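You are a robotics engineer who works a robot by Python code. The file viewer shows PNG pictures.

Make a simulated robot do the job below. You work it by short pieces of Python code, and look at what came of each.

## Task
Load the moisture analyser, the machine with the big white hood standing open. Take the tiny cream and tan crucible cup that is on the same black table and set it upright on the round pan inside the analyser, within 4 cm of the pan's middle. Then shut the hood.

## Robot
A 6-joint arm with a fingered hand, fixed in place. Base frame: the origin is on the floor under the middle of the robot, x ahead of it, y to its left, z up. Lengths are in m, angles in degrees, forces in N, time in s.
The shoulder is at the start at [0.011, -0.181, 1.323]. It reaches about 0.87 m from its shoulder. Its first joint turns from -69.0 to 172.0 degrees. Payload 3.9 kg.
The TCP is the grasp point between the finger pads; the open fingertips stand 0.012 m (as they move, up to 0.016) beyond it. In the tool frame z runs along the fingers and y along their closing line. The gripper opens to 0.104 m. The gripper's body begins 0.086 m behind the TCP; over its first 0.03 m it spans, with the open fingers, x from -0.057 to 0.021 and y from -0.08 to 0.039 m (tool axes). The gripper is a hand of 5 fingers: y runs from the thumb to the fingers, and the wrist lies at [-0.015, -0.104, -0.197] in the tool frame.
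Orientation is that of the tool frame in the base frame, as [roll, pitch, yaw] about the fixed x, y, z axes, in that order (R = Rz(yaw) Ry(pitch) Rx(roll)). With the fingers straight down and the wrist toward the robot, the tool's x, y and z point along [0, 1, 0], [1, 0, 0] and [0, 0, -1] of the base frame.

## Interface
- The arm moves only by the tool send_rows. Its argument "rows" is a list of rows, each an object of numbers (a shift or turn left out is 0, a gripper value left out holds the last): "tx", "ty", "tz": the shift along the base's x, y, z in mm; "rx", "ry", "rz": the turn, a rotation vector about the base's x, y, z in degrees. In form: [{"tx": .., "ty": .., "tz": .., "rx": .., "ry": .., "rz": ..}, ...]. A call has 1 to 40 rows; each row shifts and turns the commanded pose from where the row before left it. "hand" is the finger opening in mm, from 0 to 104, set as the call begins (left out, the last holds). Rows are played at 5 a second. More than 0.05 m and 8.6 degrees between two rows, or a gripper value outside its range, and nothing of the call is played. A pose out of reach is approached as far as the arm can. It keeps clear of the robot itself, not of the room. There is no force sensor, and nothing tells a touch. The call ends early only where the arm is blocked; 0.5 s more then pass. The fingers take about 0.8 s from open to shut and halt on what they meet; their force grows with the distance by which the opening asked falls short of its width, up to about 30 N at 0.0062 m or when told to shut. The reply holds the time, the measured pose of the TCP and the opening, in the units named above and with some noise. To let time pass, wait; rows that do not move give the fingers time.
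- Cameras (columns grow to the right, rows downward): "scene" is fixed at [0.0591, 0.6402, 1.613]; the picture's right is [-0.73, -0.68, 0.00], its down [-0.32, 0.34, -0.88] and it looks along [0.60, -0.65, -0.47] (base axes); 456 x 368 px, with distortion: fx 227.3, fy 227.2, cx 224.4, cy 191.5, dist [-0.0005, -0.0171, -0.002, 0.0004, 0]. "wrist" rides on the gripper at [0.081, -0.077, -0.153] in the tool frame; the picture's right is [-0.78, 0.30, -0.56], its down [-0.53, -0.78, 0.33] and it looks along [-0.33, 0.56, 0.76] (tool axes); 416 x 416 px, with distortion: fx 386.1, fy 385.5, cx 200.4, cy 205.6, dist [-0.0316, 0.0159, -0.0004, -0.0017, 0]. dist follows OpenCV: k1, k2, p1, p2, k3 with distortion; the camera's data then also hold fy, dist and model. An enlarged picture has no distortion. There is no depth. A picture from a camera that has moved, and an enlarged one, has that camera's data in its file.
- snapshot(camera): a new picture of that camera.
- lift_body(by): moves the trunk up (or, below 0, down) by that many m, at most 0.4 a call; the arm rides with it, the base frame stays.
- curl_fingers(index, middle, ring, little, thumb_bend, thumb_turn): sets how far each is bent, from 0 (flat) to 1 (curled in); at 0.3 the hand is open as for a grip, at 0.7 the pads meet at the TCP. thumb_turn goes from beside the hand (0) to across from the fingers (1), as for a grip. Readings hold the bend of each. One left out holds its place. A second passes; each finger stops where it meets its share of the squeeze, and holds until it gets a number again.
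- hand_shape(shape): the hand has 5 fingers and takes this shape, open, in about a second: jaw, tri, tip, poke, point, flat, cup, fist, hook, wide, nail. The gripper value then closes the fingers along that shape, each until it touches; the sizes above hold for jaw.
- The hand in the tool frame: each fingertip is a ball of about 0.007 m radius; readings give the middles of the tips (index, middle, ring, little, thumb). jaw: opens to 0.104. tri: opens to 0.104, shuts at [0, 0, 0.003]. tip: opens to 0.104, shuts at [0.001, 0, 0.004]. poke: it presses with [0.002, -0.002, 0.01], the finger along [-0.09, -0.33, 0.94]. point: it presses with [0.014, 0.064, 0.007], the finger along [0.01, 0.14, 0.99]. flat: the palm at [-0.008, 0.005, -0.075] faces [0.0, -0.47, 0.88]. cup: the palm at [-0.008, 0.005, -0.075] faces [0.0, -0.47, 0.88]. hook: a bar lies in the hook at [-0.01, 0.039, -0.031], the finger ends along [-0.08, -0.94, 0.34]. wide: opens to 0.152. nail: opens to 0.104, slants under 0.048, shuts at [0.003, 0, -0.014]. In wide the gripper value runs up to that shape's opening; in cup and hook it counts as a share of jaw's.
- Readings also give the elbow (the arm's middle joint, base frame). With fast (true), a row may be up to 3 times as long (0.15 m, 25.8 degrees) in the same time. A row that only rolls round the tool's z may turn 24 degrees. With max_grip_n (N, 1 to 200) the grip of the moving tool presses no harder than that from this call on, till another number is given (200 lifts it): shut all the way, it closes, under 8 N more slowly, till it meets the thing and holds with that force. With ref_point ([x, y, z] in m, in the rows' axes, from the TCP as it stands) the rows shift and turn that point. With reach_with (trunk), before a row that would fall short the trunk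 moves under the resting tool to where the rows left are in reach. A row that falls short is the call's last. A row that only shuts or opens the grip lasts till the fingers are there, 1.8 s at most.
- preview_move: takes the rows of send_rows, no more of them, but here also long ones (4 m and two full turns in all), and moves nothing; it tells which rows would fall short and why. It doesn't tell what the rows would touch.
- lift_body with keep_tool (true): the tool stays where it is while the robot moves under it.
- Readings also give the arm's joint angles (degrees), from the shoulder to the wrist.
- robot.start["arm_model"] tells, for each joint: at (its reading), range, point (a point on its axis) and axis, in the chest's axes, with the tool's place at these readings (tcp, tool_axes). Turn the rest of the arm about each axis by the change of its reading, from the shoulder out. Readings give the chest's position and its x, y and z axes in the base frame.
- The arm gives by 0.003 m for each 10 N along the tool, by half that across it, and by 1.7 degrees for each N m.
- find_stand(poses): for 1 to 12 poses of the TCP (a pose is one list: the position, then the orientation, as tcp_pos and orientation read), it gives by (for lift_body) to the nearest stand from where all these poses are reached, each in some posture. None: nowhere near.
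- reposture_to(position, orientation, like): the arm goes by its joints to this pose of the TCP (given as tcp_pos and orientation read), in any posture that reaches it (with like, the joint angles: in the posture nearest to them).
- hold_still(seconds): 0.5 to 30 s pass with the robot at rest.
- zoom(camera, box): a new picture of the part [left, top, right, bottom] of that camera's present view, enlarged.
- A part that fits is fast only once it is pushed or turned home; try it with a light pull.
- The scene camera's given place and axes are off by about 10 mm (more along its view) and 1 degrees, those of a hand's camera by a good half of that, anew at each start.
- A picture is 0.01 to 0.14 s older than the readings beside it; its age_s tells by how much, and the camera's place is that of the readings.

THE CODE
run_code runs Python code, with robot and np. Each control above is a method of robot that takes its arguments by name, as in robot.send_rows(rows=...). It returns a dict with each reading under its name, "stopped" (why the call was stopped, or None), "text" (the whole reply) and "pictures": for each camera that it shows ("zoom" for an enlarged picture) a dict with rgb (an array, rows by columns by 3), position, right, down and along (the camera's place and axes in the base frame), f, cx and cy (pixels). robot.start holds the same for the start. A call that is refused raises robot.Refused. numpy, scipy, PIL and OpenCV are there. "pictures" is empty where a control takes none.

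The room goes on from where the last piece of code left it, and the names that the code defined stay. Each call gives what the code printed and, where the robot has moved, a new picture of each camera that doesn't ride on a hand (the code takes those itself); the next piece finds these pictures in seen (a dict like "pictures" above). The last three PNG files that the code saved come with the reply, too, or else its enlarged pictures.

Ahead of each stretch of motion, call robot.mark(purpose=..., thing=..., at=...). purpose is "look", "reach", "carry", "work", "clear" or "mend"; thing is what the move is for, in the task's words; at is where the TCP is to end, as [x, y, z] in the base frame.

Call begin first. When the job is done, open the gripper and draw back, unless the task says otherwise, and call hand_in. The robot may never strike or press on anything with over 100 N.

Request:
begin()

```text
The code runs in /workdir/runs/start0.
time_s: 0.0
tcp_pos: [0.2729, -0.2658, 1.4882]
orientation: [-180.0, -0.2, 90.0]
opening: 0.1037
shape: jaw
bend: [0.3, 0.3, 0.3, 0.3, 0.3, 0.97]
fingertips: [[0.0055, 0.0585, 0.0031], [-0.0109, 0.059, 0.0047], [-0.0276, 0.0586, -0.0003], [-0.0434, 0.0565, -0.019], [-0.0001, -0.0594, 0.0029]]
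joint angles: [31.4, 147.0, 0.0, 106.0, -35.2, 70.9, -170.9]
elbow: [-0.1052, -0.3619, 1.5761]
trunk travel left (down, up): [-0.425, 0.032]
chest position: [-0.0266, -0.0078, 1.3266]
chest axes: [[1.0, 0.0001, -0.0054], [0.0, 1.0, 0.0056], [0.0054, -0.0056, 1.0]]
at 0 s; pictures: scene
```

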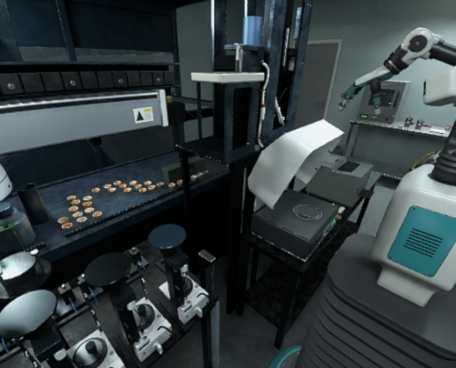

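```python
import json
from PIL import Image
def show(p,name,scale=1):
    im=Image.fromarray(np.asarray(p['rgb']).astype(np.uint8))
    if scale!=1: im=im.resize((int(im.width*scale),int(im.height*scale)),Image.LANCZOS)
    im.save(name)
print({k:v for k,v in robot.start.items() if k not in('pictures',)})
print({k:(v if k!='rgb' else v.shape) for k,v in robot.start['pictures']['scene'].items()})
z=robot.zoom(camera='scene',box=[230,100,400,270]);
print({k:(v if k!='rgb' else v.shape) for k,v in z['pictures']['zoom'].items()})
show(z['pictures']['zoom'],'z1.png',2)
w=robot.snapshot(camera='wrist'); show(w['pictures']['wrist'],'w.png',2)
print({k:(v if k!='rgb' else v.shape) for k,v in w['pictures']['wrist'].items()})
show(robot.start['pictures']['scene'],'s.png',2.5)
```

```text
{'stopped': None, 'text': 'time_s: 0.0\ntcp_pos: [0.2729, -0.2658, 1.4882]\norientation: [-180.0, -0.2, 90.0]\nopening: 0.1037\nshape: jaw\nbend: [0.3, 0.3, 0.3, 0.3, 0.3, 0.97]\nfingertips: [[0.0055, 0.0585, 0.0031], [-0.0109, 0.059, 0.0047], [-0.0276, 0.0586, -0.0003], [-0.0434, 0.0565, -0.019], [-0.0001, -0.0594, 0.0029]]\njoint angles: [31.4, 147.0, 0.0, 106.0, -35.2, 70.9, -170.9]\nelbow: [-0.1052, -0.3619, 1.5761]\ntrunk travel left (down, up): [-0.425, 0.032]\nchest position: [-0.0266, -0.0078, 1.3266]\nchest axes: [[1.0, 0.0001, -0.0054], [0.0, 1.0, 0.0056], [0.0054, -0.0056, 1.0]]', 'time_s': 0.0, 'tcp_pos': [0.2729, -0.2658, 1.4882], 'orientation': [-180.0, -0.2, 90.0], 'opening': 0.1037, 'shape': 'jaw', 'bend': [0.3, 0.3, 0.3, 0.3, 0.3, 0.97], 'fingertips': [[0.0055, 0.0585, 0.0031], [-0.0109, 0.059, 0.0047], [-0.0276, 0.0586, -0.0003], [-0.0434, 0.0565, -0.019], [-0.0001, -0.0594, 0.0029]], 'joint angles': [31.4, 147.0, 0.0, 106.0, -35.2, 70.9, -170.9], 'elbow': [-0.1052, -0.3619, 1.5761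], 'trunk travel left (down, up)': [-0.425, 0.032], 'chest position': [-0.0266, -0.0078, 1.3266], 'chest axes': [[1.0, 0.0001, -0.0054], [0.0, 1.0, 0.0056], [0.0054, -0.0056, 1.0]], 'arm_model': {'at': [31.39, 146.97, 0.0, 105.97, -35.24, 70.93, -170.91], 'range': [[-66.0, 170.0], [-23.0, 147.0], [0.0, 0.0], [2.0, 144.0], [-164.0, 164.0], [-115.0, 115.0], [-172.0, 172.0]], 'point': [[0.0374, -0.1042, -0.0019], [0.0374, -0.1739, -0.0015], [-0.006, -0.2276, 0.0698], [-0.0821, -0.3529, 0.2517], [0.0036, -0.3537, 0.3061], [0.1896, -0.2615, 0.3624], [0.223, -0.262, 0.3187]], 'axis': [[0.0, -1.0, 0.0056], [-0.8526, -0.0029, -0.5225], [0.0, 0.0, 0.0], [-0.2848, 0.8409, 0.4601], [0.9403, 0.1517, 0.3048], [-0.125, 0.9865, -0.1054], [0.6066, -0.0081, -0.795]], 'slides': [False, False, False, False, False, False, False], 'tcp': [0.2952, -0.2485, 0.1657], 'tool_axes': [[0.0006, 1.0, -0.0097], [1.0, -0.0006, 0.006], [0.006, -0.0097, -0.9999]]}}
{'position': array([0.0591, 0.6402, 1.613 ]), 'right': array([-0.7298, -0.6837,  0.    ]), 'down': array([-0.3198,  0.3413, -0.8839]), 'along': array([ 0.6043, -0.645 , -0.4677]), 'f': 227.3, 'cx': 224.4, 'cy': 191.5, 'fy': 227.2, 'dist': array([-0.0005, -0.0171, -0.002 ,  0.0004,  0.    ]), 'model': 'radial', 'age_s': 0.092, 'rgb': (368, 456, 3)}
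{'position': array([0.0591, 0.6402, 1.613 ]), 'right': array([-0.7298, -0.6837,  0.    ]), 'down': array([-0.3198,  0.3413, -0.8839]), 'along': array([ 0.6043, -0.645 , -0.4677]), 'f': 493.3, 'cx': 29.4, 'cy': 199.5, 'age_s': 0.092, 'rgb': (373, 456, 3)}
{'position': array([ 0.1971, -0.1849,  1.6425]), 'right': array([ 0.2954, -0.7769,  0.556 ]), 'down': array([-0.7779, -0.5335, -0.3321]), 'along': array([ 0.5545, -0.3343, -0.762 ]), 'f': 386.1, 'cx': 200.4, 'cy': 205.6, 'fy': 385.5, 'dist': array([-0.0316,  0.0159, -0.0004, -0.0017,  0.    ]), 'model': 'radial', 'age_s': 0.015, 'rgb': (416, 416, 3)}
at 0 s; pictures: z1.png, w.png, s.png
```

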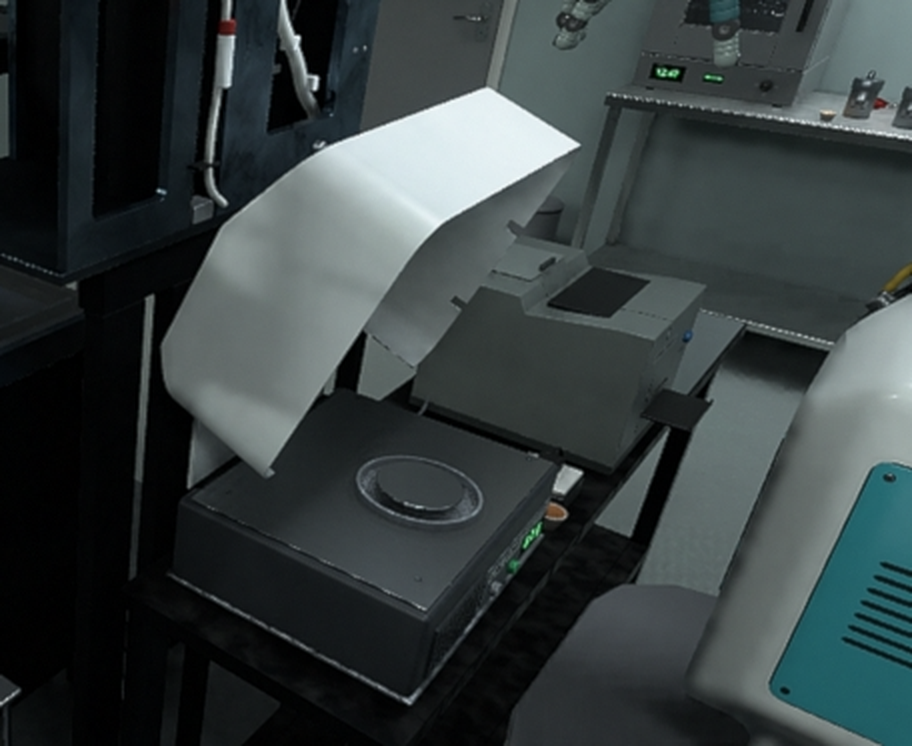

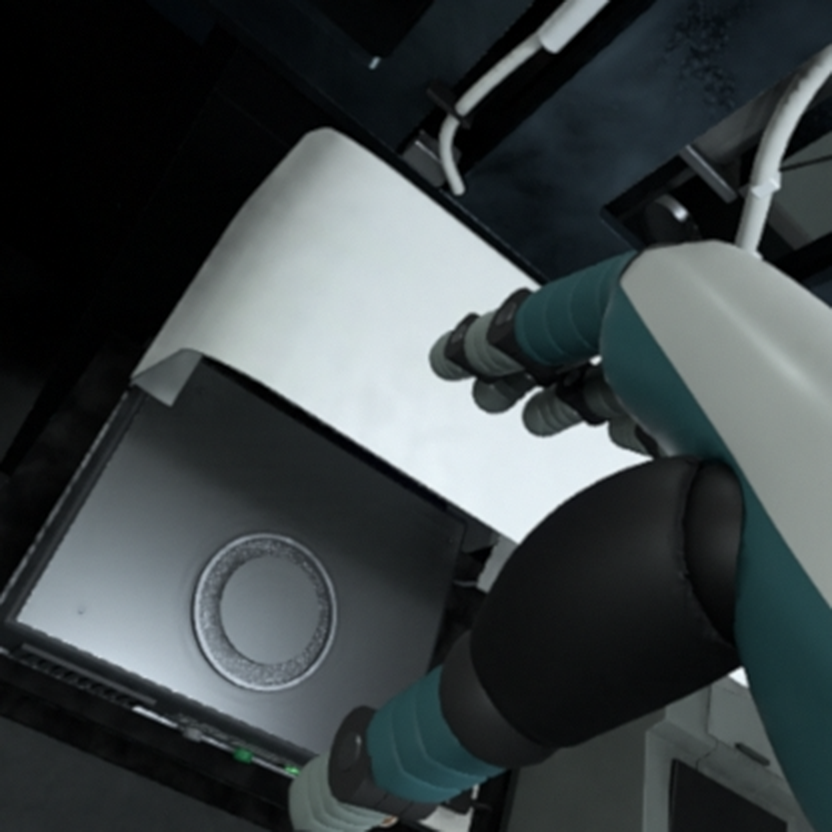

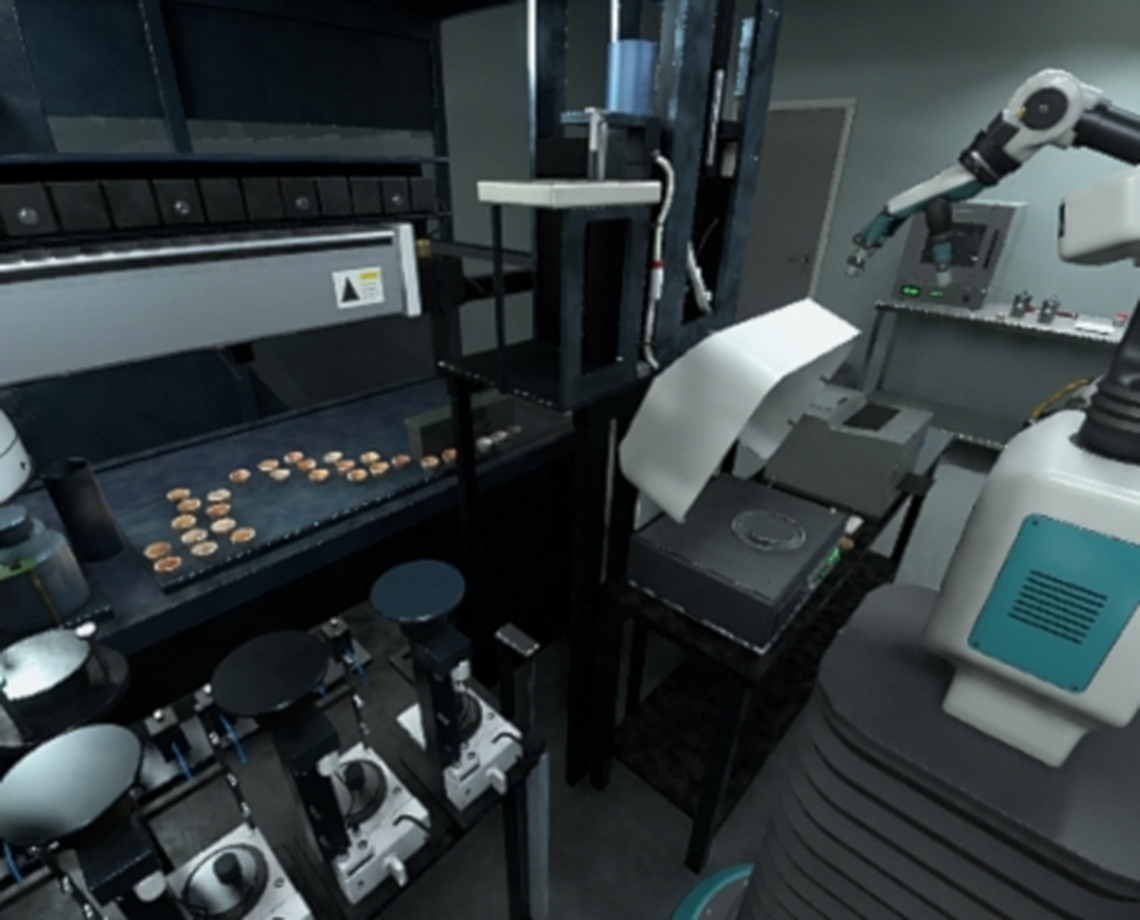

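```python
import cv2
S0=robot.start['pictures']['scene']; W0=w['pictures']['wrist']
def ray(p,u,v):
    if 'dist' in p and p.get('dist') is not None:
        K=np.array([[p['f'],0,p['cx']],[0,p.get('fy',p['f']),p['cy']],[0,0,1.]])
        x,y=cv2.undistortPoints(np.array([[[u,v]]],float),K,np.array(p['dist'],float))[0,0]
    else:
        x=(u-p['cx'])/p['f']; y=(v-p['cy'])/p.get('fy',p['f'])
    d=x*np.array(p['right'])+y*np.array(p['down'])+np.array(p['along'])
    return np.array(p['position']),d/np.linalg.norm(d)
def proj(p,X):
    X=np.atleast_2d(X)-p['position']
    c=np.stack([X@p['right'],X@p['down'],X@p['along']],1)
    if 'dist' in p and p.get('dist') is not None:
        K=np.array([[p['f'],0,p['cx']],[0,p.get('fy',p['f']),p['cy']],[0,0,1.]])
        return cv2.projectPoints(c.reshape(-1,1,3),np.zeros(3),np.zeros(3),K,np.array(p['dist'],float))[0].reshape(-1,2)
    return np.stack([p['cx']+p['f']*c[:,0]/c[:,2],p['cy']+p['f']*c[:,1]/c[:,2]],1)
def tri(*rays):
    A=np.zeros((3,3));b=np.zeros(3)
    for o,d in rays:
        M=np.eye(3)-np.outer(d,d);A+=M;b+=M@o
    X=np.linalg.solve(A,b)
    return X,[float(np.linalg.norm(np.cross(X-o,d))) for o,d in rays]
def onz(p,u,v,z):
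    o,d=ray(p,u,v); return o+d*(z-o[2])/d[2]
def gam(p,g=0.6):
    q=dict(p); q['rgb']=255*(np.asarray(p['rgb'])/255.)**g; return q
Z1=z['pictures']['zoom']
Z2=robot.zoom(camera='scene',box=[290,180,366,256])['pictures']['zoom']; show(gam(Z2),'z2.png',2)
Z3=robot.zoom(camera='wrist',box=[130,316,260,416])['pictures']['zoom']; show(gam(Z3),'z3.png',2)
show(gam(W0,0.5),'w.png',2.5)
print(Z2['rgb'].shape,Z3['rgb'].shape)
print('pan',tri(ray(Z1,419/2,483/2),ray(W0,270/2,609/2)))
```

```text
(373, 456, 3) (416, 416, 3)
pan (array([ 0.43615856, -0.43914861,  0.9347459 ]), [0.010083264119982477, 0.010083264119982619])
at 0 s; pictures: z2.png, z3.png, w.png
```

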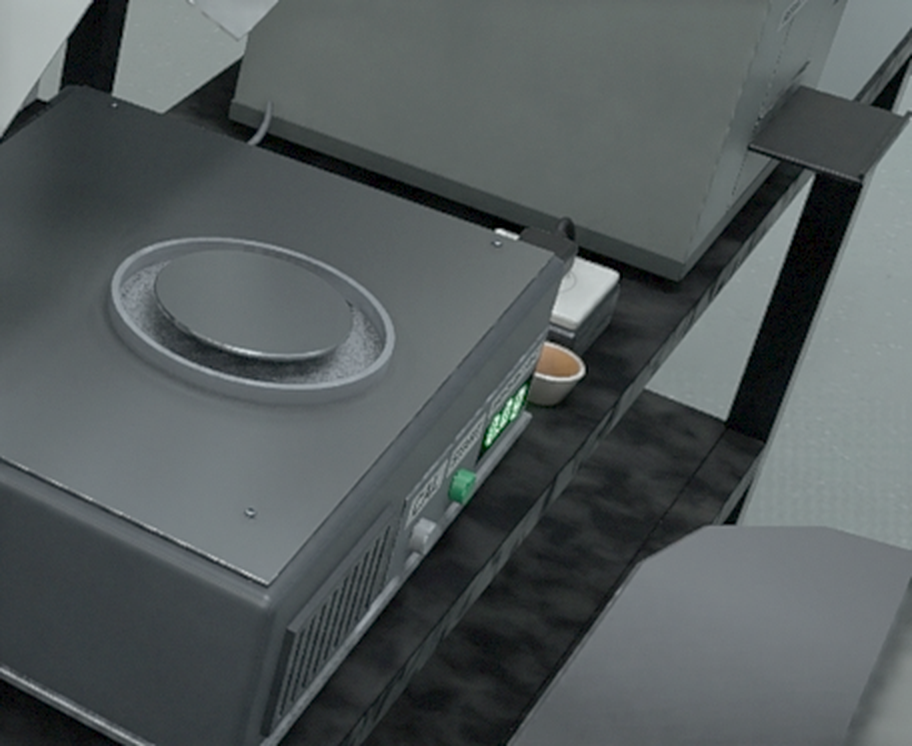

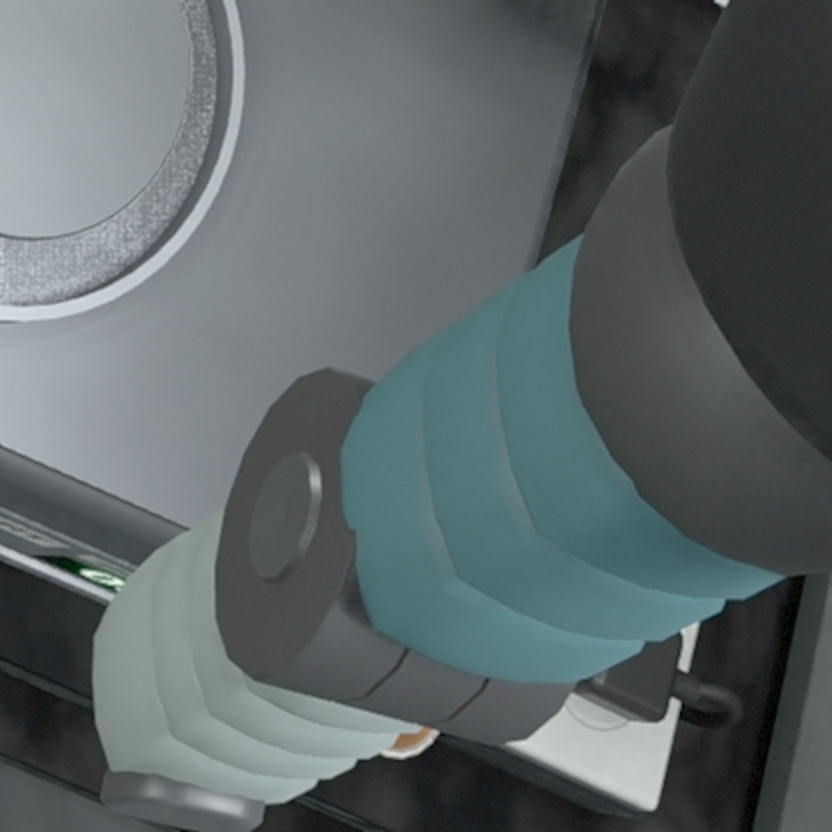

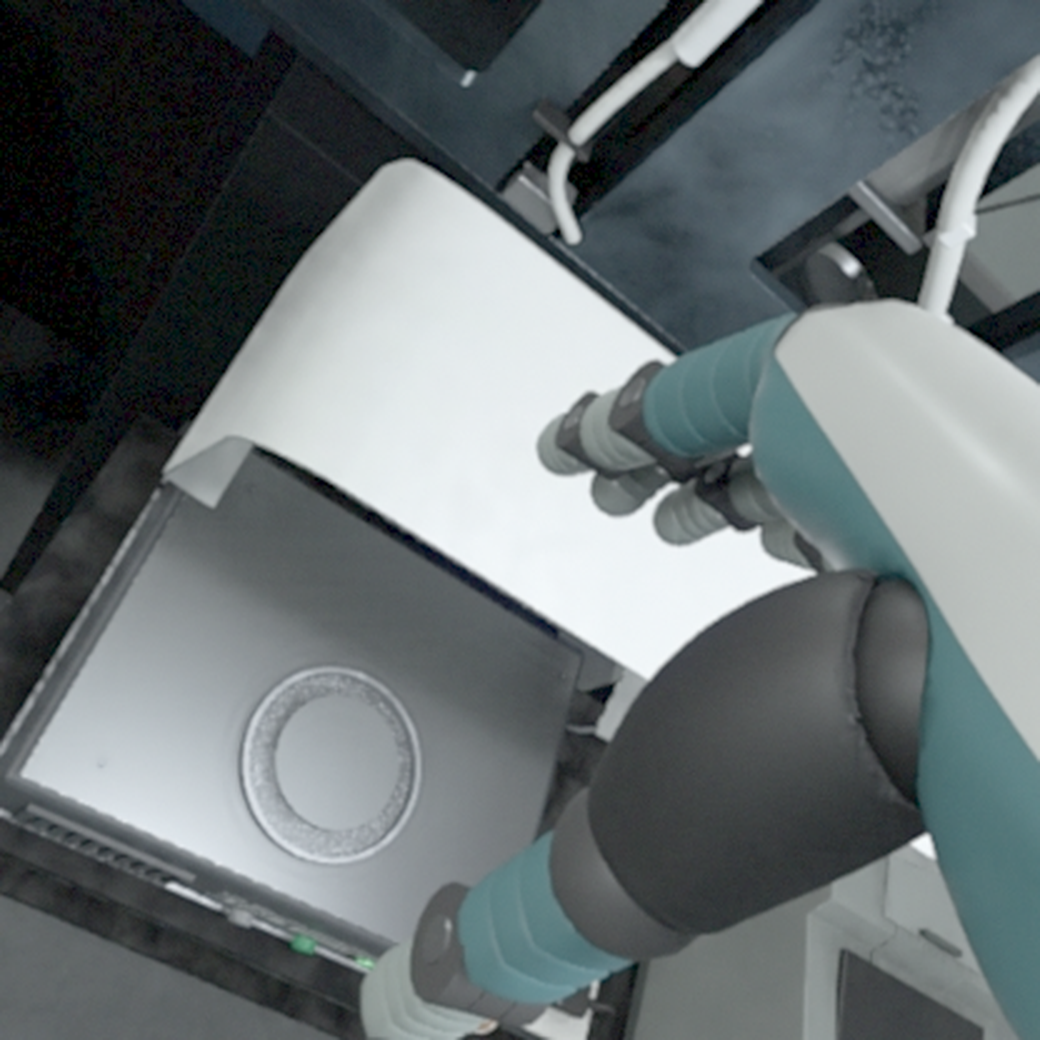

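```python
def R_(p,u,v,s): return ray(p,(u+.5)/s-.5,(v+.5)/s-.5)
np.set_printoptions(precision=4,suppress=True)
pairs={'pan':(R_(Z2,254,304,2),R_(W0,337,762,2.5)),
'screwFL':(R_(Z2,251,512,2),R_(W0,101,765,2.5)),
'cornerFL':(R_(Z2,268,583,2),R_(W0,20,776,2.5)),
'green':(R_(Z2,461,487,2),R_(W0,303,944,2.5)),
'knob':(R_(Z2,423,536,2),R_(W0,238,916,2.5)),
'screwRR':(R_(Z2,114,104,2),R_(W0,563,677,2.5)),
'hoodLow':(R_(Z1,270,476,2),R_(W0,215,506,2.5)),
'hoodFL':(R_(Z1,441,224,2),R_(W0,252,441,2.5)),
'cup':(R_(Z2,553,362,2),R_(Z3,400,725,2)),
'whitecorner':(R_(Z2,619,272,2),R_(Z3,655,808,2)),
}
for k,v in pairs.items(): print(k,*tri(*v))
Z4=robot.zoom(camera='scene',box=[320,20,440,130])['pictures']['zoom']; show(gam(Z4),'z4.png',2)
Z5=robot.zoom(camera='scene',box=[240,110,360,220])['pictures']['zoom']; show(gam(Z5,0.8),'z5.png',2)
Z6=robot.zoom(camera='wrist',box=[40,40,300,300])['pictures']['zoom']; show(gam(Z6,1.5),'z6.png',2)
from scipy.spatial.transform import Rotation as Rot
def Rof(r): return Rot.from_euler('xyz',r['orientation'],degrees=True).as_matrix()
st=robot.start
tips=np.array(st['tcp_pos'])+np.array(st['fingertips'])@Rof(st).T
print(tips); print(proj(Z4,tips)*2)
```

```text
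pan [ 0.4355 -0.439   0.9329] [0.009301866448104268, 0.009301866448104351]
screwFL [ 0.3603 -0.2839  0.916 ] [0.009794021137010939, 0.009794021137011225]
cornerFL [ 0.3313 -0.2411  0.9138] [0.009522968954189347, 0.009522968954189354]
green [ 0.323  -0.5126  0.8236] [0.010597008827590262, 0.010597008827590295]
knob [ 0.3212 -0.4503  0.8257] [0.009975918492562533, 0.009975918492562366]
screwRR [ 0.6165 -0.6211  0.9227] [0.011324930975787401, 0.011324930975787162]
hoodLow [ 0.5453 -0.2538  0.9832] [0.009327669683477445, 0.009327669683477369]
hoodFL [ 0.3892 -0.2164  1.3368] [0.004742688297009694, 0.004742688297009787]
cup [ 0.3326 -0.7121  0.8054] [0.014766029462744707, 0.014766029462744685]
whitecorner [ 0.3354 -0.816   0.8263] [0.010444530236254437, 0.010444530236254482]
[[ 0.3314 -0.2603  1.4851]
 [ 0.3319 -0.2767  1.4835]
 [ 0.3315 -0.2934  1.4884]
 [ 0.3294 -0.3093  1.507 ]
 [ 0.2135 -0.2659  1.4853]]
[[185.4882 629.4303]
 [194.0416 629.0416]
 [207.0886 616.6004]
 [228.6461 579.4046]
 [431.552  653.0003]]
at 0 s; pictures: z4.png, z5.png, z6.png
```

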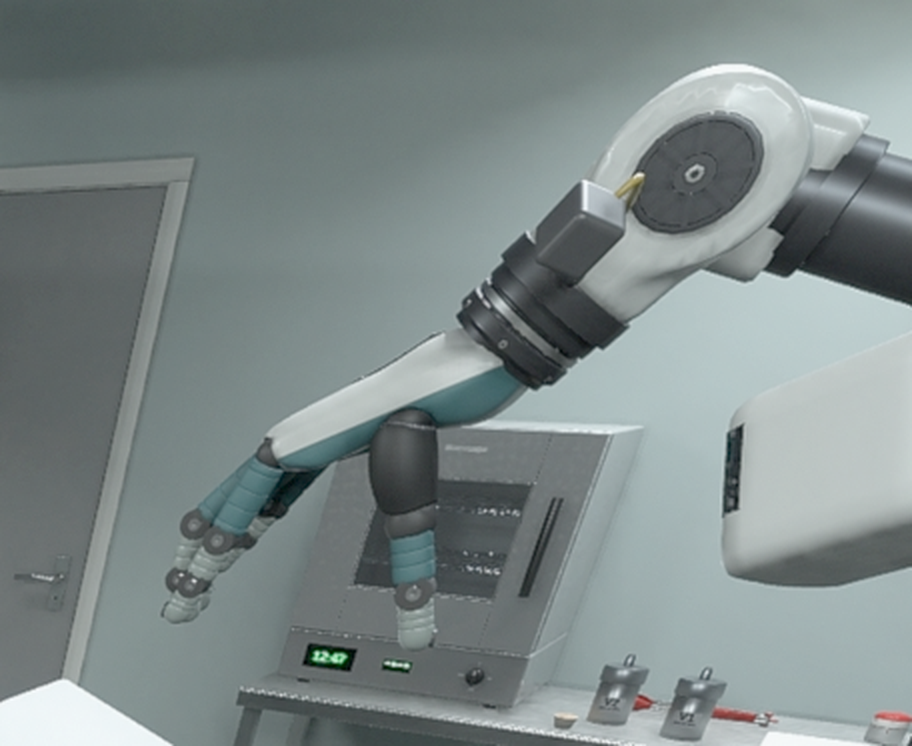

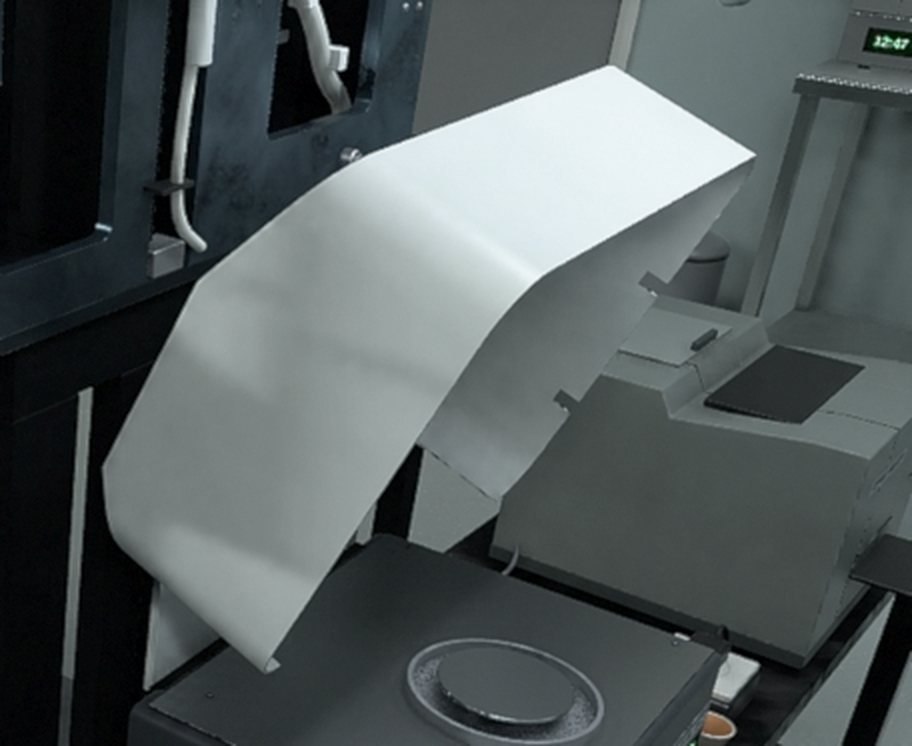

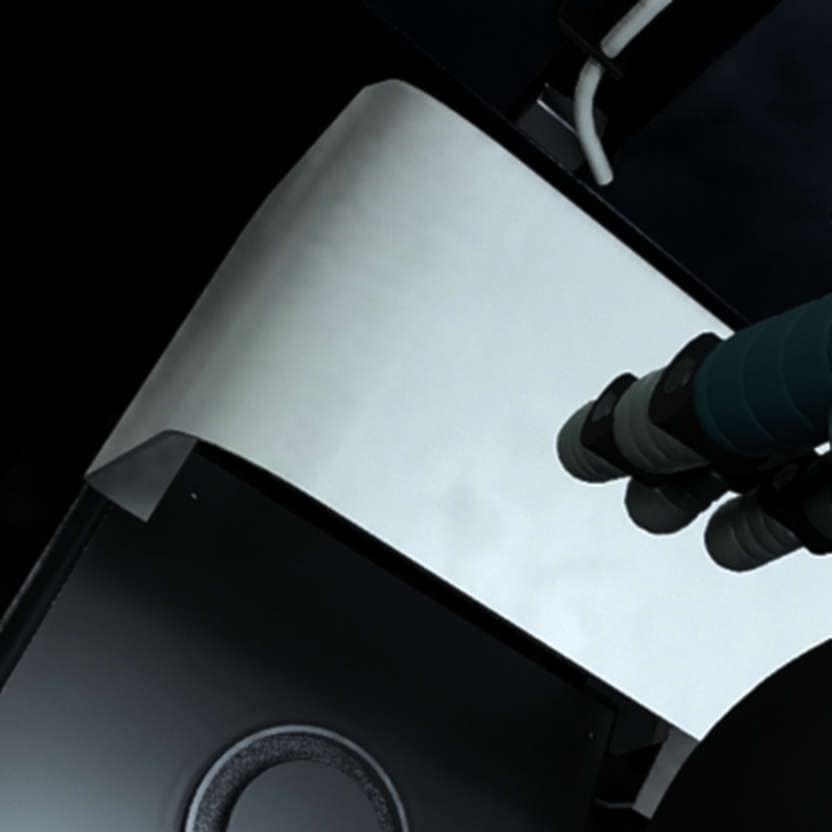

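```python
Z7=robot.zoom(camera='scene',box=[322,196,356,226])['pictures']['zoom']; show(gam(Z7,0.6),'z7.png',2)
Z8=robot.zoom(camera='scene',box=[240,200,360,320])['pictures']['zoom']; show(gam(Z8,0.5),'z8.png',2)
Z9=robot.zoom(camera='scene',box=[290,130,400,240])['pictures']['zoom']; show(gam(Z9,0.6),'z9.png',2)
for yaw in (0,30,45,60,90,120):
    r=robot.find_stand(poses=[[0.33,-0.71,0.79,180,0,yaw],[0.33,-0.71,1.0,180,0,yaw],[0.435,-0.44,0.95,180,0,yaw]])
    print(yaw,r['text'])
print(robot.preview_move(rows=[dict(tx=0,ty=-300,tz=-300),dict(tx=50,ty=-140,tz=-200),dict(tz=-200)])['text'])
```

```text
0 by: None
30 by: None
45 by: None
60 by: None
90 by: None
120 by: None
would fall short: row 1, 2, 3 (row 1: the arm can't take that pose from this posture; short by 0.28 m and 0.0 degrees; the last pose is in reach with the trunk moved by -0.15 m; with reach_with the robot looks for a place from which the rows are in reach)
fingertips at the last pose, as now bent (base frame): [[0.379, -0.697, 0.785], [0.38, -0.714, 0.784], [0.38, -0.731, 0.788], [0.378, -0.746, 0.807], [0.262, -0.703, 0.787]]
at 0 s; pictures: scene, z7.png, z8.png, z9.png
```

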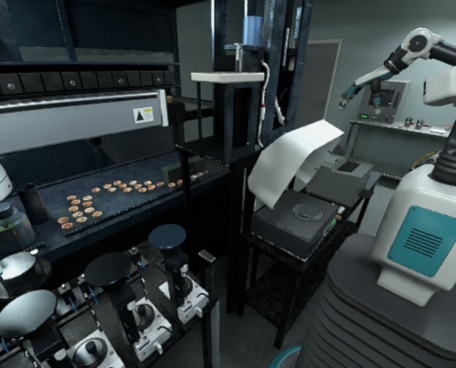

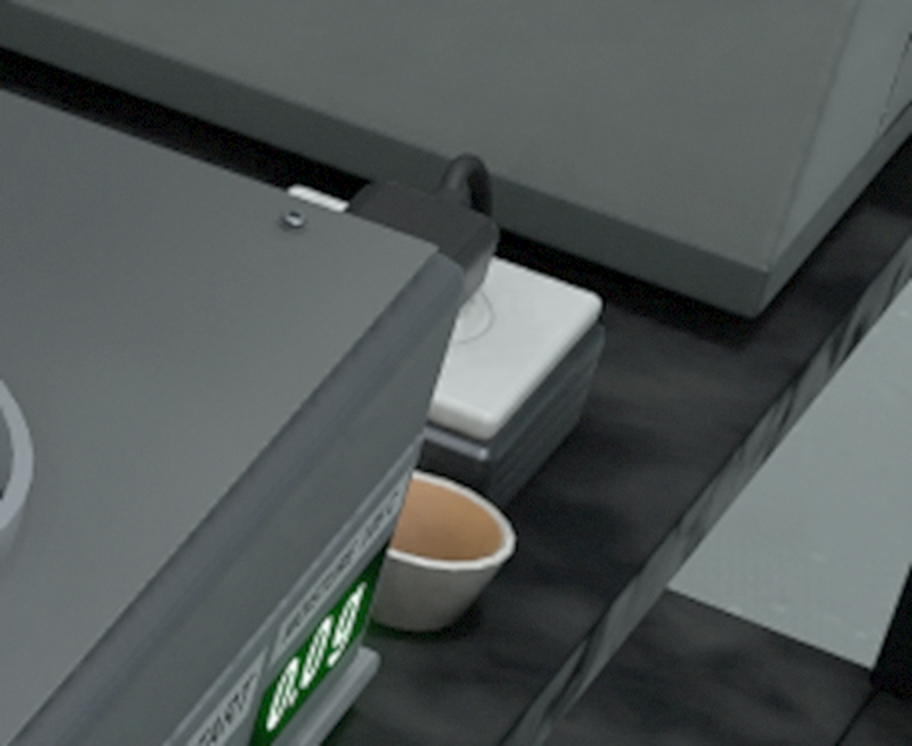

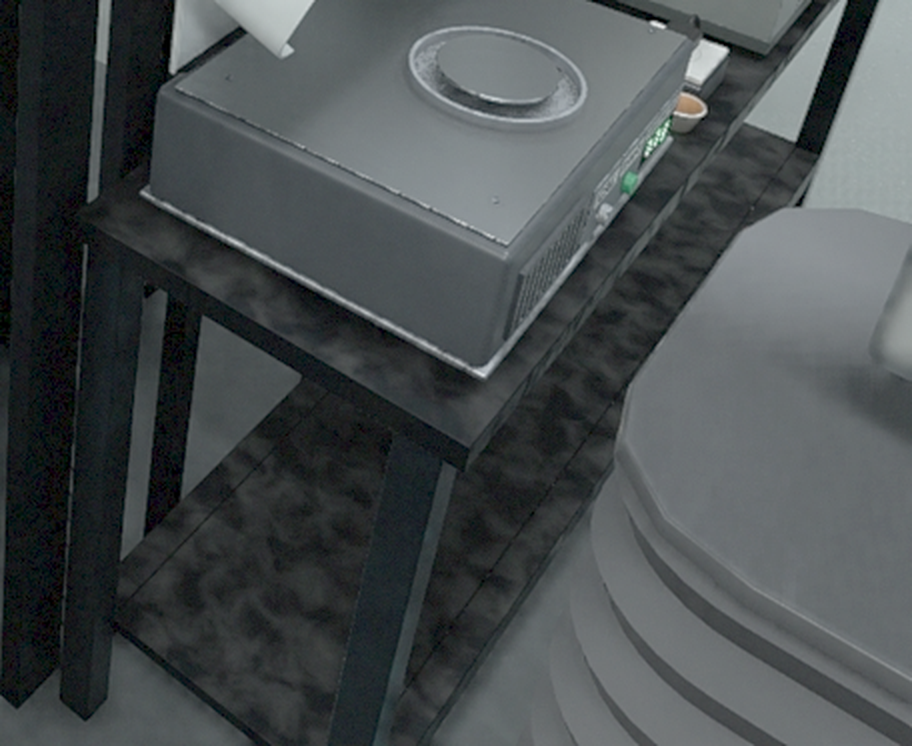

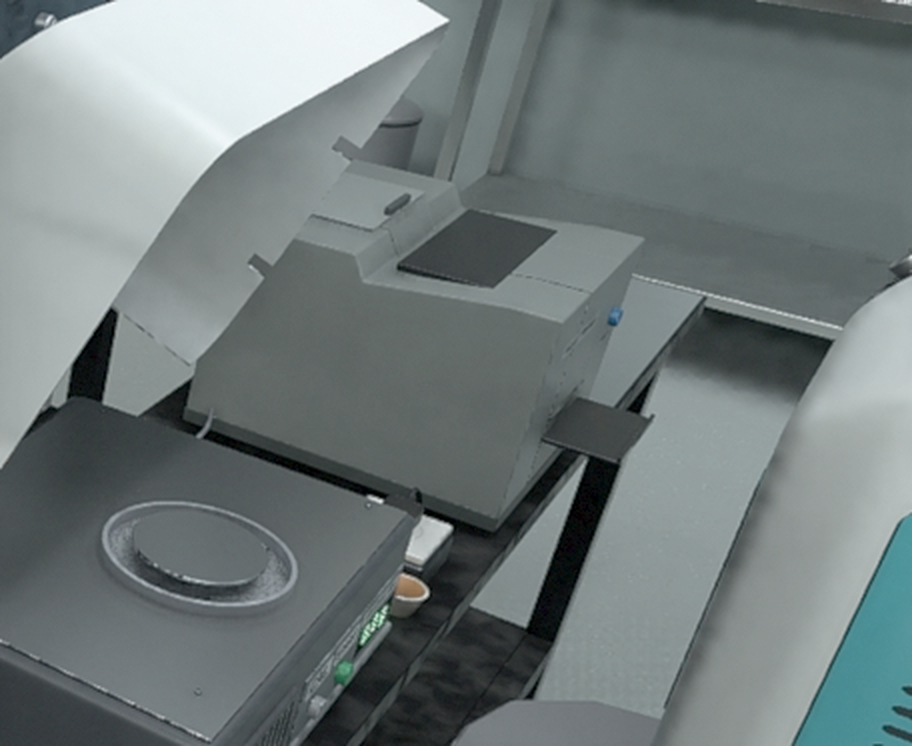

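```python
from scipy.optimize import least_squares
AM=st['arm_model']; q0=np.array(AM['at']); rng=np.array(AM['range']); PT=np.array(AM['point']); AX=np.array(AM['axis'])
print(AM['tool_axes'])
chest0=np.array(st['chest position']); CA0=np.array(st['chest axes'])
T0=np.array(AM['tool_axes'])
def fk(q,chest=chest0,CA=CA0,full=False):
    R=np.eye(3);t=np.zeros(3);pts=[]
    for i in range(7):
        pts.append(R@PT[i]+t)
        if i==2: continue
        a=AX[i]/np.linalg.norm(AX[i])
        Ri=Rot.from_rotvec(a*np.radians(q[i]-q0[i])).as_matrix()
        t=R@(PT[i]-Ri@PT[i])+t; R=R@Ri
    p=R@np.array(AM['tcp'])+t; Rt=R@T0.T
    C=np.array(CA).T
    if full: return chest+C@p, C@Rt, chest+np.array(pts)@C.T
    return chest+C@p, C@Rt
print(fk(q0,full=True)); print(Rof(st))
idx=[0,1,3,4,5,6]
def ik(p,R,qs,chest=chest0,CA=CA0):
    def f(x):
        q=np.zeros(7);q[idx]=x
        pp,RR=fk(q,chest,CA)
        return np.r_[(pp-p)*1000,Rot.from_matrix(RR@R.T).as_rotvec()*300]
    x0=np.clip(np.array(qs)[idx],rng[idx,0]+1e-3,rng[idx,1]-1e-3)
    s=least_squares(f,x0,bounds=(rng[idx,0],rng[idx,1]),xtol=1e-6,ftol=1e-6,max_nfev=60)
    q=np.zeros(7);q[idx]=s.x
    return q,np.linalg.norm(s.fun)
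def allik(p,R,chest=chest0,n=25,CA=CA0):
    sols=[];g=np.random.default_rng(0)
    for i in range(n):
        qs=g.uniform(rng[:,0],rng[:,1])
        q,e=ik(np.array(p),R,qs,chest,CA)
        if e<1 and not any(np.abs(q-s).max()<2 for s in sols): sols.append(q)
    return sols
def E(r,p,y): return Rot.from_euler('xyz',[r,p,y],degrees=True).as_matrix()
for dz in (0,-0.15,-0.3):
  for P in ([0.33,-0.71,0.79],[0.33,-0.71,1.0],[0.435,-0.44,0.95]):
    print(dz,P,[ (np.round(s).tolist(),np.round(fk(s,chest0+[0,0,dz],full=True)[2][3],2).tolist()) for s in allik(P,E(180,0,90),chest0+[0,0,dz],n=15)])
```

```text
[[0.0006, 1.0, -0.0097], [1.0, -0.0006, 0.006], [0.006, -0.0097, -0.9999]]
(array([ 0.2695, -0.2572,  1.4893]), array([[ 0.0005,  1.    ,  0.0006],
       [ 1.0001, -0.0005, -0.0041],
       [-0.0041,  0.0006, -1.    ]]), array([[ 0.0108, -0.112 ,  1.3239],
       [ 0.0108, -0.1817,  1.3239],
       [-0.0322, -0.2358,  1.3952],
       [-0.1073, -0.3621,  1.5768],
       [-0.0213, -0.3632,  1.6307],
       [ 0.165 , -0.2713,  1.6865],
       [ 0.1981, -0.2716,  1.6426]]))
[[ 0.      1.     -0.    ]
 [ 1.     -0.      0.0035]
 [ 0.0035 -0.     -1.    ]]
0 [0.33, -0.71, 0.79] []
0 [0.33, -0.71, 1.0] [([-23.0, 82.0, 0.0, 44.0, -40.0, 49.0, 110.0], [0.02, -0.51, 1.27])]
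0 [0.435, -0.44, 0.95] [([-7.0, 56.0, 0.0, 109.0, 44.0, -58.0, 18.0], [0.02, -0.45, 1.13])]
-0.15 [0.33, -0.71, 0.79] [([1.0, 68.0, 0.0, 32.0, -66.0, 56.0, 107.0], [0.04, -0.49, 1.05]), ([-10.0, 77.0, 0.0, 59.0, 111.0, -45.0, -45.0], [0.03, -0.5, 1.1])]
-0.15 [0.33, -0.71, 1.0] []
-0.15 [0.435, -0.44, 0.95] []
-0.3 [0.33, -0.71, 0.79] []
-0.3 [0.33, -0.71, 1.0] [([3.0, 103.0, 0.0, 35.0, -54.0, 80.0, 126.0], [0.04, -0.5, 1.1]), ([76.0, 77.0, 0.0, 36.0, -129.0, 103.0, 126.0], [0.09, -0.5, 1.03]), ([63.0, 76.0, 0.0, 61.0, 65.0, -106.0, -30.0], [0.1, -0.5, 1.01]), ([15.0, 104.0, 0.0, 61.0, 113.0, -77.0, -29.0], [0.02, -0.5, 1.11])]
-0.3 [0.435, -0.44, 0.95] [([27.0, 80.0, 0.0, 117.0, 76.0, -86.0, 26.0], [0.06, -0.51, 0.98]), ([16.0, 95.0, 0.0, 117.0, 85.0, -69.0, 29.0], [0.03, -0.51, 1.06])]
at 0 s; pictures: none, as the robot has not moved
```

```python
Za=robot.zoom(camera='wrist',box=[0,260,130,400])['pictures']['zoom']; show(gam(Za,0.5),'za.png',2)
Zb=robot.zoom(camera='wrist',box=[190,300,306,416])['pictures']['zoom']; show(gam(Zb,0.5),'zb.png',2)
Zc=robot.zoom(camera='scene',box=[240,170,310,240])['pictures']['zoom']; show(gam(Zc,0.6),'zc.png',2)
AXn=np.array([a/np.linalg.norm(a) if np.linalg.norm(a)>0 else a for a in AX])
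def rod(a,t):
    K=np.array([[0,-a[2],a[1]],[a[2],0,-a[0]],[-a[1],a[0],0]]);return np.eye(3)+np.sin(t)*K+(1-np.cos(t))*K@K
def fkj(q,chest=chest0,CA=CA0):
    R=np.array(CA).T.copy();t=np.array(chest,float);pts=[];axs=[]
    for i in idx:
        pts.append(R@PT[i]+t);axs.append(R@AXn[i])
        Ri=rod(AXn[i],np.radians(q[i]-q0[i]))
        t=R@(PT[i]-Ri@PT[i])+t; R=R@Ri
    p=R@np.array(AM['tcp'])+t; Rt=R@T0.T
    pts=np.array(pts);axs=np.array(axs)
    J=np.r_[np.cross(axs,p-pts).T,axs.T*0.3]
    return p,Rt,J,pts
def ik(p,R,qs,chest=chest0,CA=CA0,it=80):
    q=np.array(qs,float)
    for k in range(it):
        pp,RR,J,_=fkj(q,chest,CA)
        e=np.r_[p-pp,0.3*Rot.from_matrix(R@RR.T).as_rotvec()]
        n=np.linalg.norm(e)
        if n<2e-4: break
        d=J.T@np.linalg.solve(J@J.T+(0.05*n+1e-6)*0.2*np.eye(6),e)
        m=np.abs(d).max()
        if m>0.4: d*=0.4/m
        q[idx]+=np.degrees(d); q=np.clip(q,rng[:,0],rng[:,1])
    return q,n*1000
import time;t=time.time()
print(allik([0.33,-0.71,0.79],E(180,0,90),chest0+[0,0,-0.2],n=40),time.time()-t)
```

```text
[array([-14.8844,  77.8724,   0.    ,  41.3036, -49.8184,  51.8517,
       110.9473]), array([-46.5338,  90.2033,   0.    ,  49.2687,  -9.5532,  41.1499,
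        97.4292])] 1.6947636604309082
at 0 s; pictures: za.png, zb.png, zc.png
```

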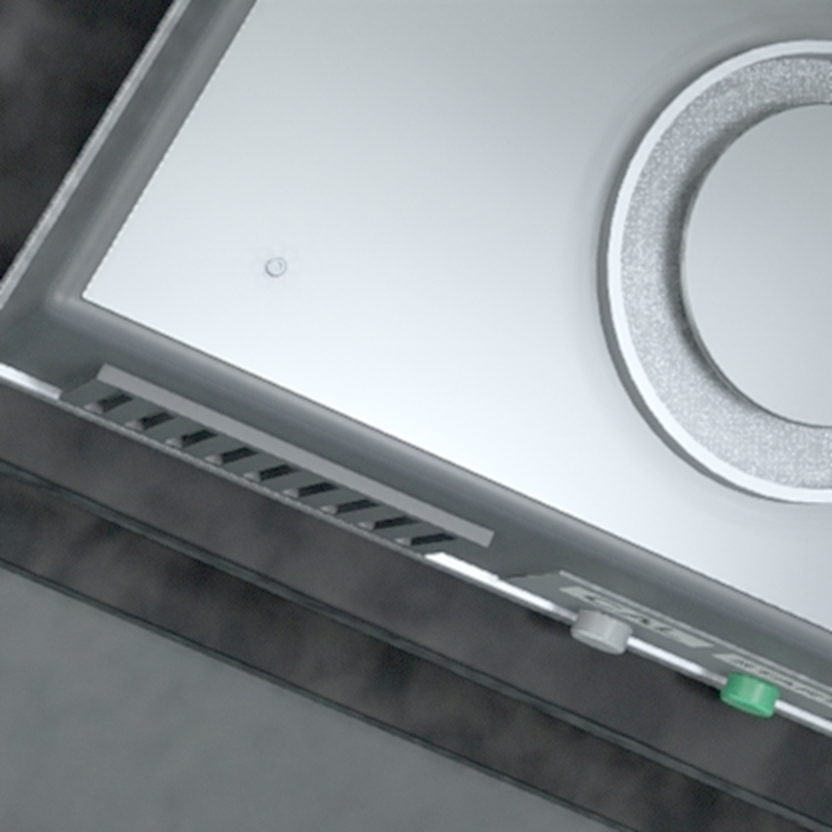

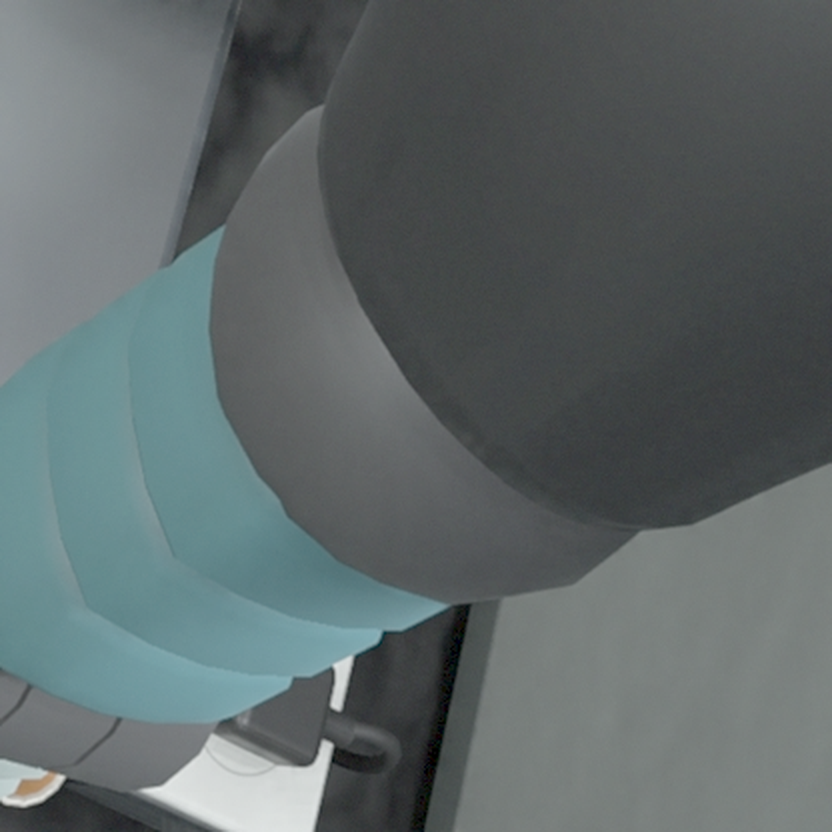

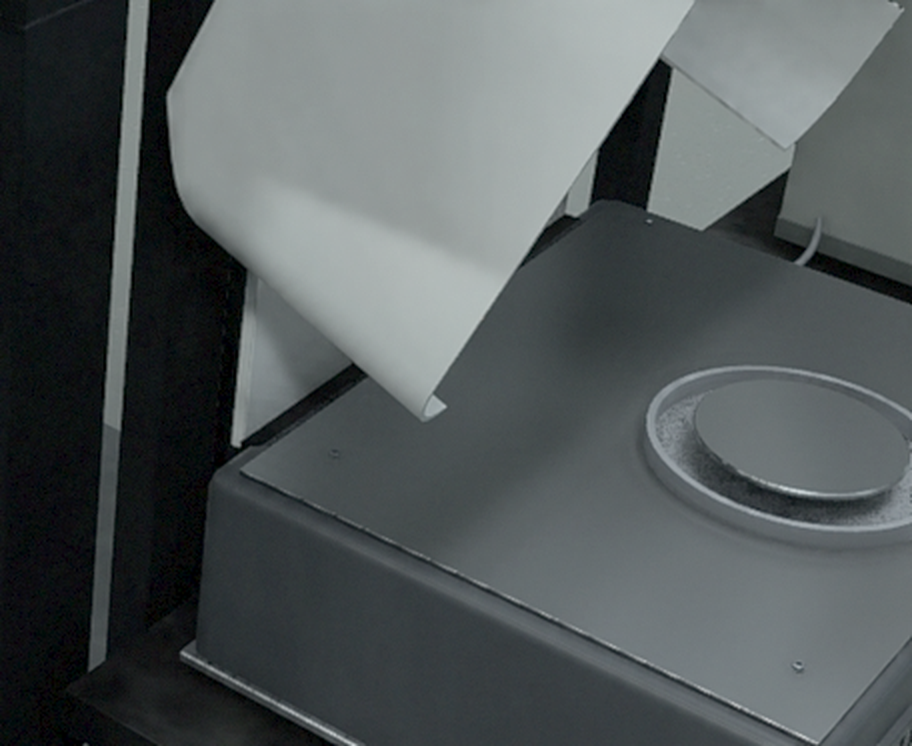

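```python
Rw0=Rof(st)
def corr(p,kind,x):
    # x: scene rot(3),pos(3); wrist rot(3),pos(3) in camera axes
    q=dict(p); B=np.array([p['right'],p['down'],p['along']]).T
    o=0 if kind=='s' else 6
    B2=B@Rot.from_rotvec(x[o:o+3]).as_matrix()
    q['right'],q['down'],q['along']=B2.T
    q['position']=np.array(p['position'])+B@x[o+3:o+6]
    return q
def px(u,v,s): return np.array([(u+.5)/s-.5,(v+.5)/s-.5])
OBS={ # name: list of (pic,kind,u,v,scale)
'pan':[(Z2,'s',254,304,2),(W0,'w',337,762,2.5)],
'sFL':[(Z2,'s',251,512,2),(Za,'w',276,267,2)],
'cFL':[(Z2,'s',268,583,2),(Za,'w',83,297,2)],
'green':[(Z2,'s',461,487,2),(Za,'w',749,695,2)],
'knob':[(Z2,'s',423,536,2),(Za,'w',600,631,2)],
'sRR':[(Zc,'s',649,221,2),(Z6,'w',591,735,2)],
'sRL':[(Zc,'s',335,454,2),(Z6,'w',194,496,2)],
'hLowL':[(Zc,'s',446,408,2),(Z6,'w',147,521,2)],
'wcorner':[(Z7,'s',603,300,2),(Z3,'w',657,810,2)],
}
KNOWN=[(tips[4],Z4,'s',417,632,2,3.),(tips[0],Z4,'s',178,607,2,3.),
       (tips[0],Z6,'w',590,445,2,8.),(tips[1],Z6,'w',662,498,2,8.),(tips[2],Z6,'w',740,536,2,8.)]
for k in KNOWN: print(proj(k[1],k[0])*2,k[3:5])
def BA(OBS,KNOWN,extra=None):
    names=list(OBS)
    X0=np.array([tri(*[R_(p,u,v,s) for p,k,u,v,s in OBS[n]])[0] for n in names])
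    def f(x):
        X=dict(zip(names,x[12:].reshape(-1,3)));r=[]
        for n in names:
            for p,k,u,v,s in OBS[n]:
                r+=list((proj(corr(p,k,x),X[n])[0]-px(u,v,s))/p['f']/0.0012)
        for P,p,k,u,v,s,sg in KNOWN:
            r+=list((proj(corr(p,k,x),P)[0]-px(u,v,s))/sg*2)
        r+=list(x[0:3]/np.radians(0.7))+list(x[3:6]/np.array([.007,.007,.012]))+list(x[6:9]/np.radians(0.4))+list(x[9:12]/np.array([.004,.004,.006]))
        if extra: r+=extra(X)
        return np.array(r)
    s=least_squares(f,np.r_[np.zeros(12),X0.ravel()],x_scale=0.01)
    return s.x[:12],dict(zip(names,s.x[12:].reshape(-1,3))),s
def ex(X): return [(X['sFL'][2]-X['sRR'][2])/.001,(X['sFL'][2]-X['sRL'][2])/.001,(X['green'][2]-X['knob'][2])/.002]
cal,X,s=BA(OBS,KNOWN,ex)
print(np.degrees(cal[:3]),cal[3:6],np.degrees(cal[6:9]),cal[9:],s.cost)
for k,v in X.items(): print(k,v)
print(np.round(s.fun,1))
```

```text
[[431.552  653.0003]] (417, 632)
[[185.4882 629.4303]] (178, 607)
[[572.313 463.128]] (590, 445)
[[635.1348 513.3595]] (662, 498)
[[718.1149 554.2167]] (740, 536)
[-0.9942  0.3769 -0.4205] [-0.0005  0.0035 -0.0074] [ 0.0269 -0.0723  0.1208] [-0.0031  0.0031  0.0042] 4.147802050805194
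pan [ 0.43   -0.4449  0.9107]
sFL [ 0.3541 -0.2869  0.8961]
cFL [ 0.3241 -0.2436  0.8936]
green [ 0.3145 -0.5223  0.7977]
knob [ 0.3133 -0.4607  0.798 ]
sRR [ 0.6154 -0.6316  0.8962]
sRL [ 0.6087 -0.281   0.8962]
hLowL [ 0.5354 -0.2549  0.9719]
wcorner [ 0.328  -0.8393  0.7915]
[-0.2 -0.1 -0.1  0.2 -0.1 -0.5 -0.2  0.1  0.1  0.   0.  -0.1  0.6 -0.
 -0.  -0.4  0.1  0.3  0.1 -0.1 -0.3  0.1  0.   0.2  0.1  0.5  0.2 -0.1
 -0.4 -0.3 -0.1  0.3 -0.  -0.  -0.   0.   0.5  0.3 -0.6  0.   0.4  0.
 -0.7 -0.1  0.1  0.3 -1.4  0.5 -0.6 -0.1  0.5 -0.6  0.1 -0.2  0.3 -0.8
  0.8  0.7 -0.1 -0.1 -0.2]
at 0 s; pictures: none, as the robot has not moved
```

```python
def RC(p,k,u,v,s): return ray(corr(p,k,cal),*px(u,v,s))
def onpl(r,ax,val): o,d=r; return o+d*(val-o[ax])/d[ax]
print('foot FL',[onpl(RC(Z8,'s',484,378,2),2,zz) for zz in (0.74,0.75,0.76,0.77)])
print('foot FR',[onpl(RC(Z7,'s',380,668,2),2,zz) for zz in (0.75,0.76)])
print('top FR',onpl(RC(Z7,'s',438,247,2),2,0.896),onpl(RC(Z7,'s',293,218,2),2,0.897))
for zt in (0.75,0.76):
  print('table corner',onpl(RC(Z8,'s',469,447,2),2,zt),onpl(RC(Z7,'s',700,500,2),2,zt))
  print('cup rim',[onpl(RC(Z7,'s',u,v,2),2,zt+.028) for u,v in((431,520),(516,537))],'base front',onpl(RC(Z7,'s',420,630,2),2,zt))
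  print('box',[onpl(RC(Z7,'s',u,v,2),2,zt+.04) for u,v in((485,425),(602,298),(290,187))])
  print('gray',[onpl(RC(Z7,'s',755,318,2),2,zt)],onpl(RC(Z9,'s',185,420,2),2,zt))
print('gray top',onpl(RC(Z9,'s',560,322,2),0,0.31),'tray',[onpl(RC(Z9,'s',u,v,2),0,x) for u,v,x in((543,441,.31),(620,462,.21))])
for u,v in [(268,672),(120,540),(104,466),(197,284),(350,165),(541,274),(490,335)]:
    print('hoodL',u,v,onpl(RC(Z5,'s',u,v,2),1,-0.23))
for u,v in [(612,66),(756,154),(497,498)]:
    print('hoodR',u,v,onpl(RC(Z5,'s',u,v,2),1,-0.68))
```

```text
foot FL [array([ 0.322 , -0.2601,  0.74  ]), array([ 0.3189, -0.2497,  0.75  ]), array([ 0.3158, -0.2393,  0.76  ]), array([ 0.3128, -0.2289,  0.77  ])]
foot FR [array([ 0.3242, -0.6922,  0.75  ]), array([ 0.3211, -0.6767,  0.76  ])]
top FR [ 0.3298 -0.6472  0.896 ] [ 0.3595 -0.6344  0.897 ]
table corner [ 0.2948 -0.1738  0.75  ] [ 0.2892 -0.8289  0.75  ]
cup rim [array([ 0.3292, -0.7231,  0.778 ]), array([ 0.3105, -0.7305,  0.778 ])] base front [ 0.3227 -0.7162  0.75  ]
box [array([ 0.3304, -0.7574,  0.79  ]), array([ 0.329 , -0.8428,  0.79  ]), array([ 0.4119, -0.8417,  0.79  ])]
gray [array([ 0.3074, -0.9344,  0.75  ])] [ 0.6484 -0.9357  0.75  ]
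table corner [ 0.292  -0.1643  0.76  ] [ 0.2865 -0.8118  0.76  ]
cup rim [array([ 0.3259, -0.7067,  0.788 ]), array([ 0.3075, -0.714 ,  0.788 ])] base front [ 0.3196 -0.7004  0.76  ]
box [array([ 0.327 , -0.7404,  0.8   ]), array([ 0.3257, -0.8247,  0.8   ]), array([ 0.4076, -0.8236,  0.8   ])]
gray [array([ 0.3044, -0.9161,  0.76  ])] [ 0.6415 -0.9173  0.76  ]
gray top [ 0.31   -0.9315  0.9903] tray [array([ 0.31  , -1.0563,  0.8067]), array([ 0.21  , -0.8065,  0.9284])]
hoodL 268 672 [ 0.5306 -0.23    0.9791]
hoodL 120 540 [ 0.6745 -0.23    1.0377]
hoodL 104 466 [ 0.6948 -0.23    1.0955]
hoodL 197 284 [ 0.6251 -0.23    1.2599]
hoodL 350 165 [ 0.5206 -0.23    1.3629]
hoodL 541 274 [ 0.3881 -0.23    1.3234]
hoodL 490 335 [ 0.4114 -0.23    1.2792]
hoodR 612 66 [ 0.5365 -0.68    1.3578]
hoodR 756 154 [ 0.4106 -0.68    1.3084]
hoodR 497 498 [ 0.5579 -0.68    0.9519]
at 0 s; pictures: none, as the robot has not moved
```

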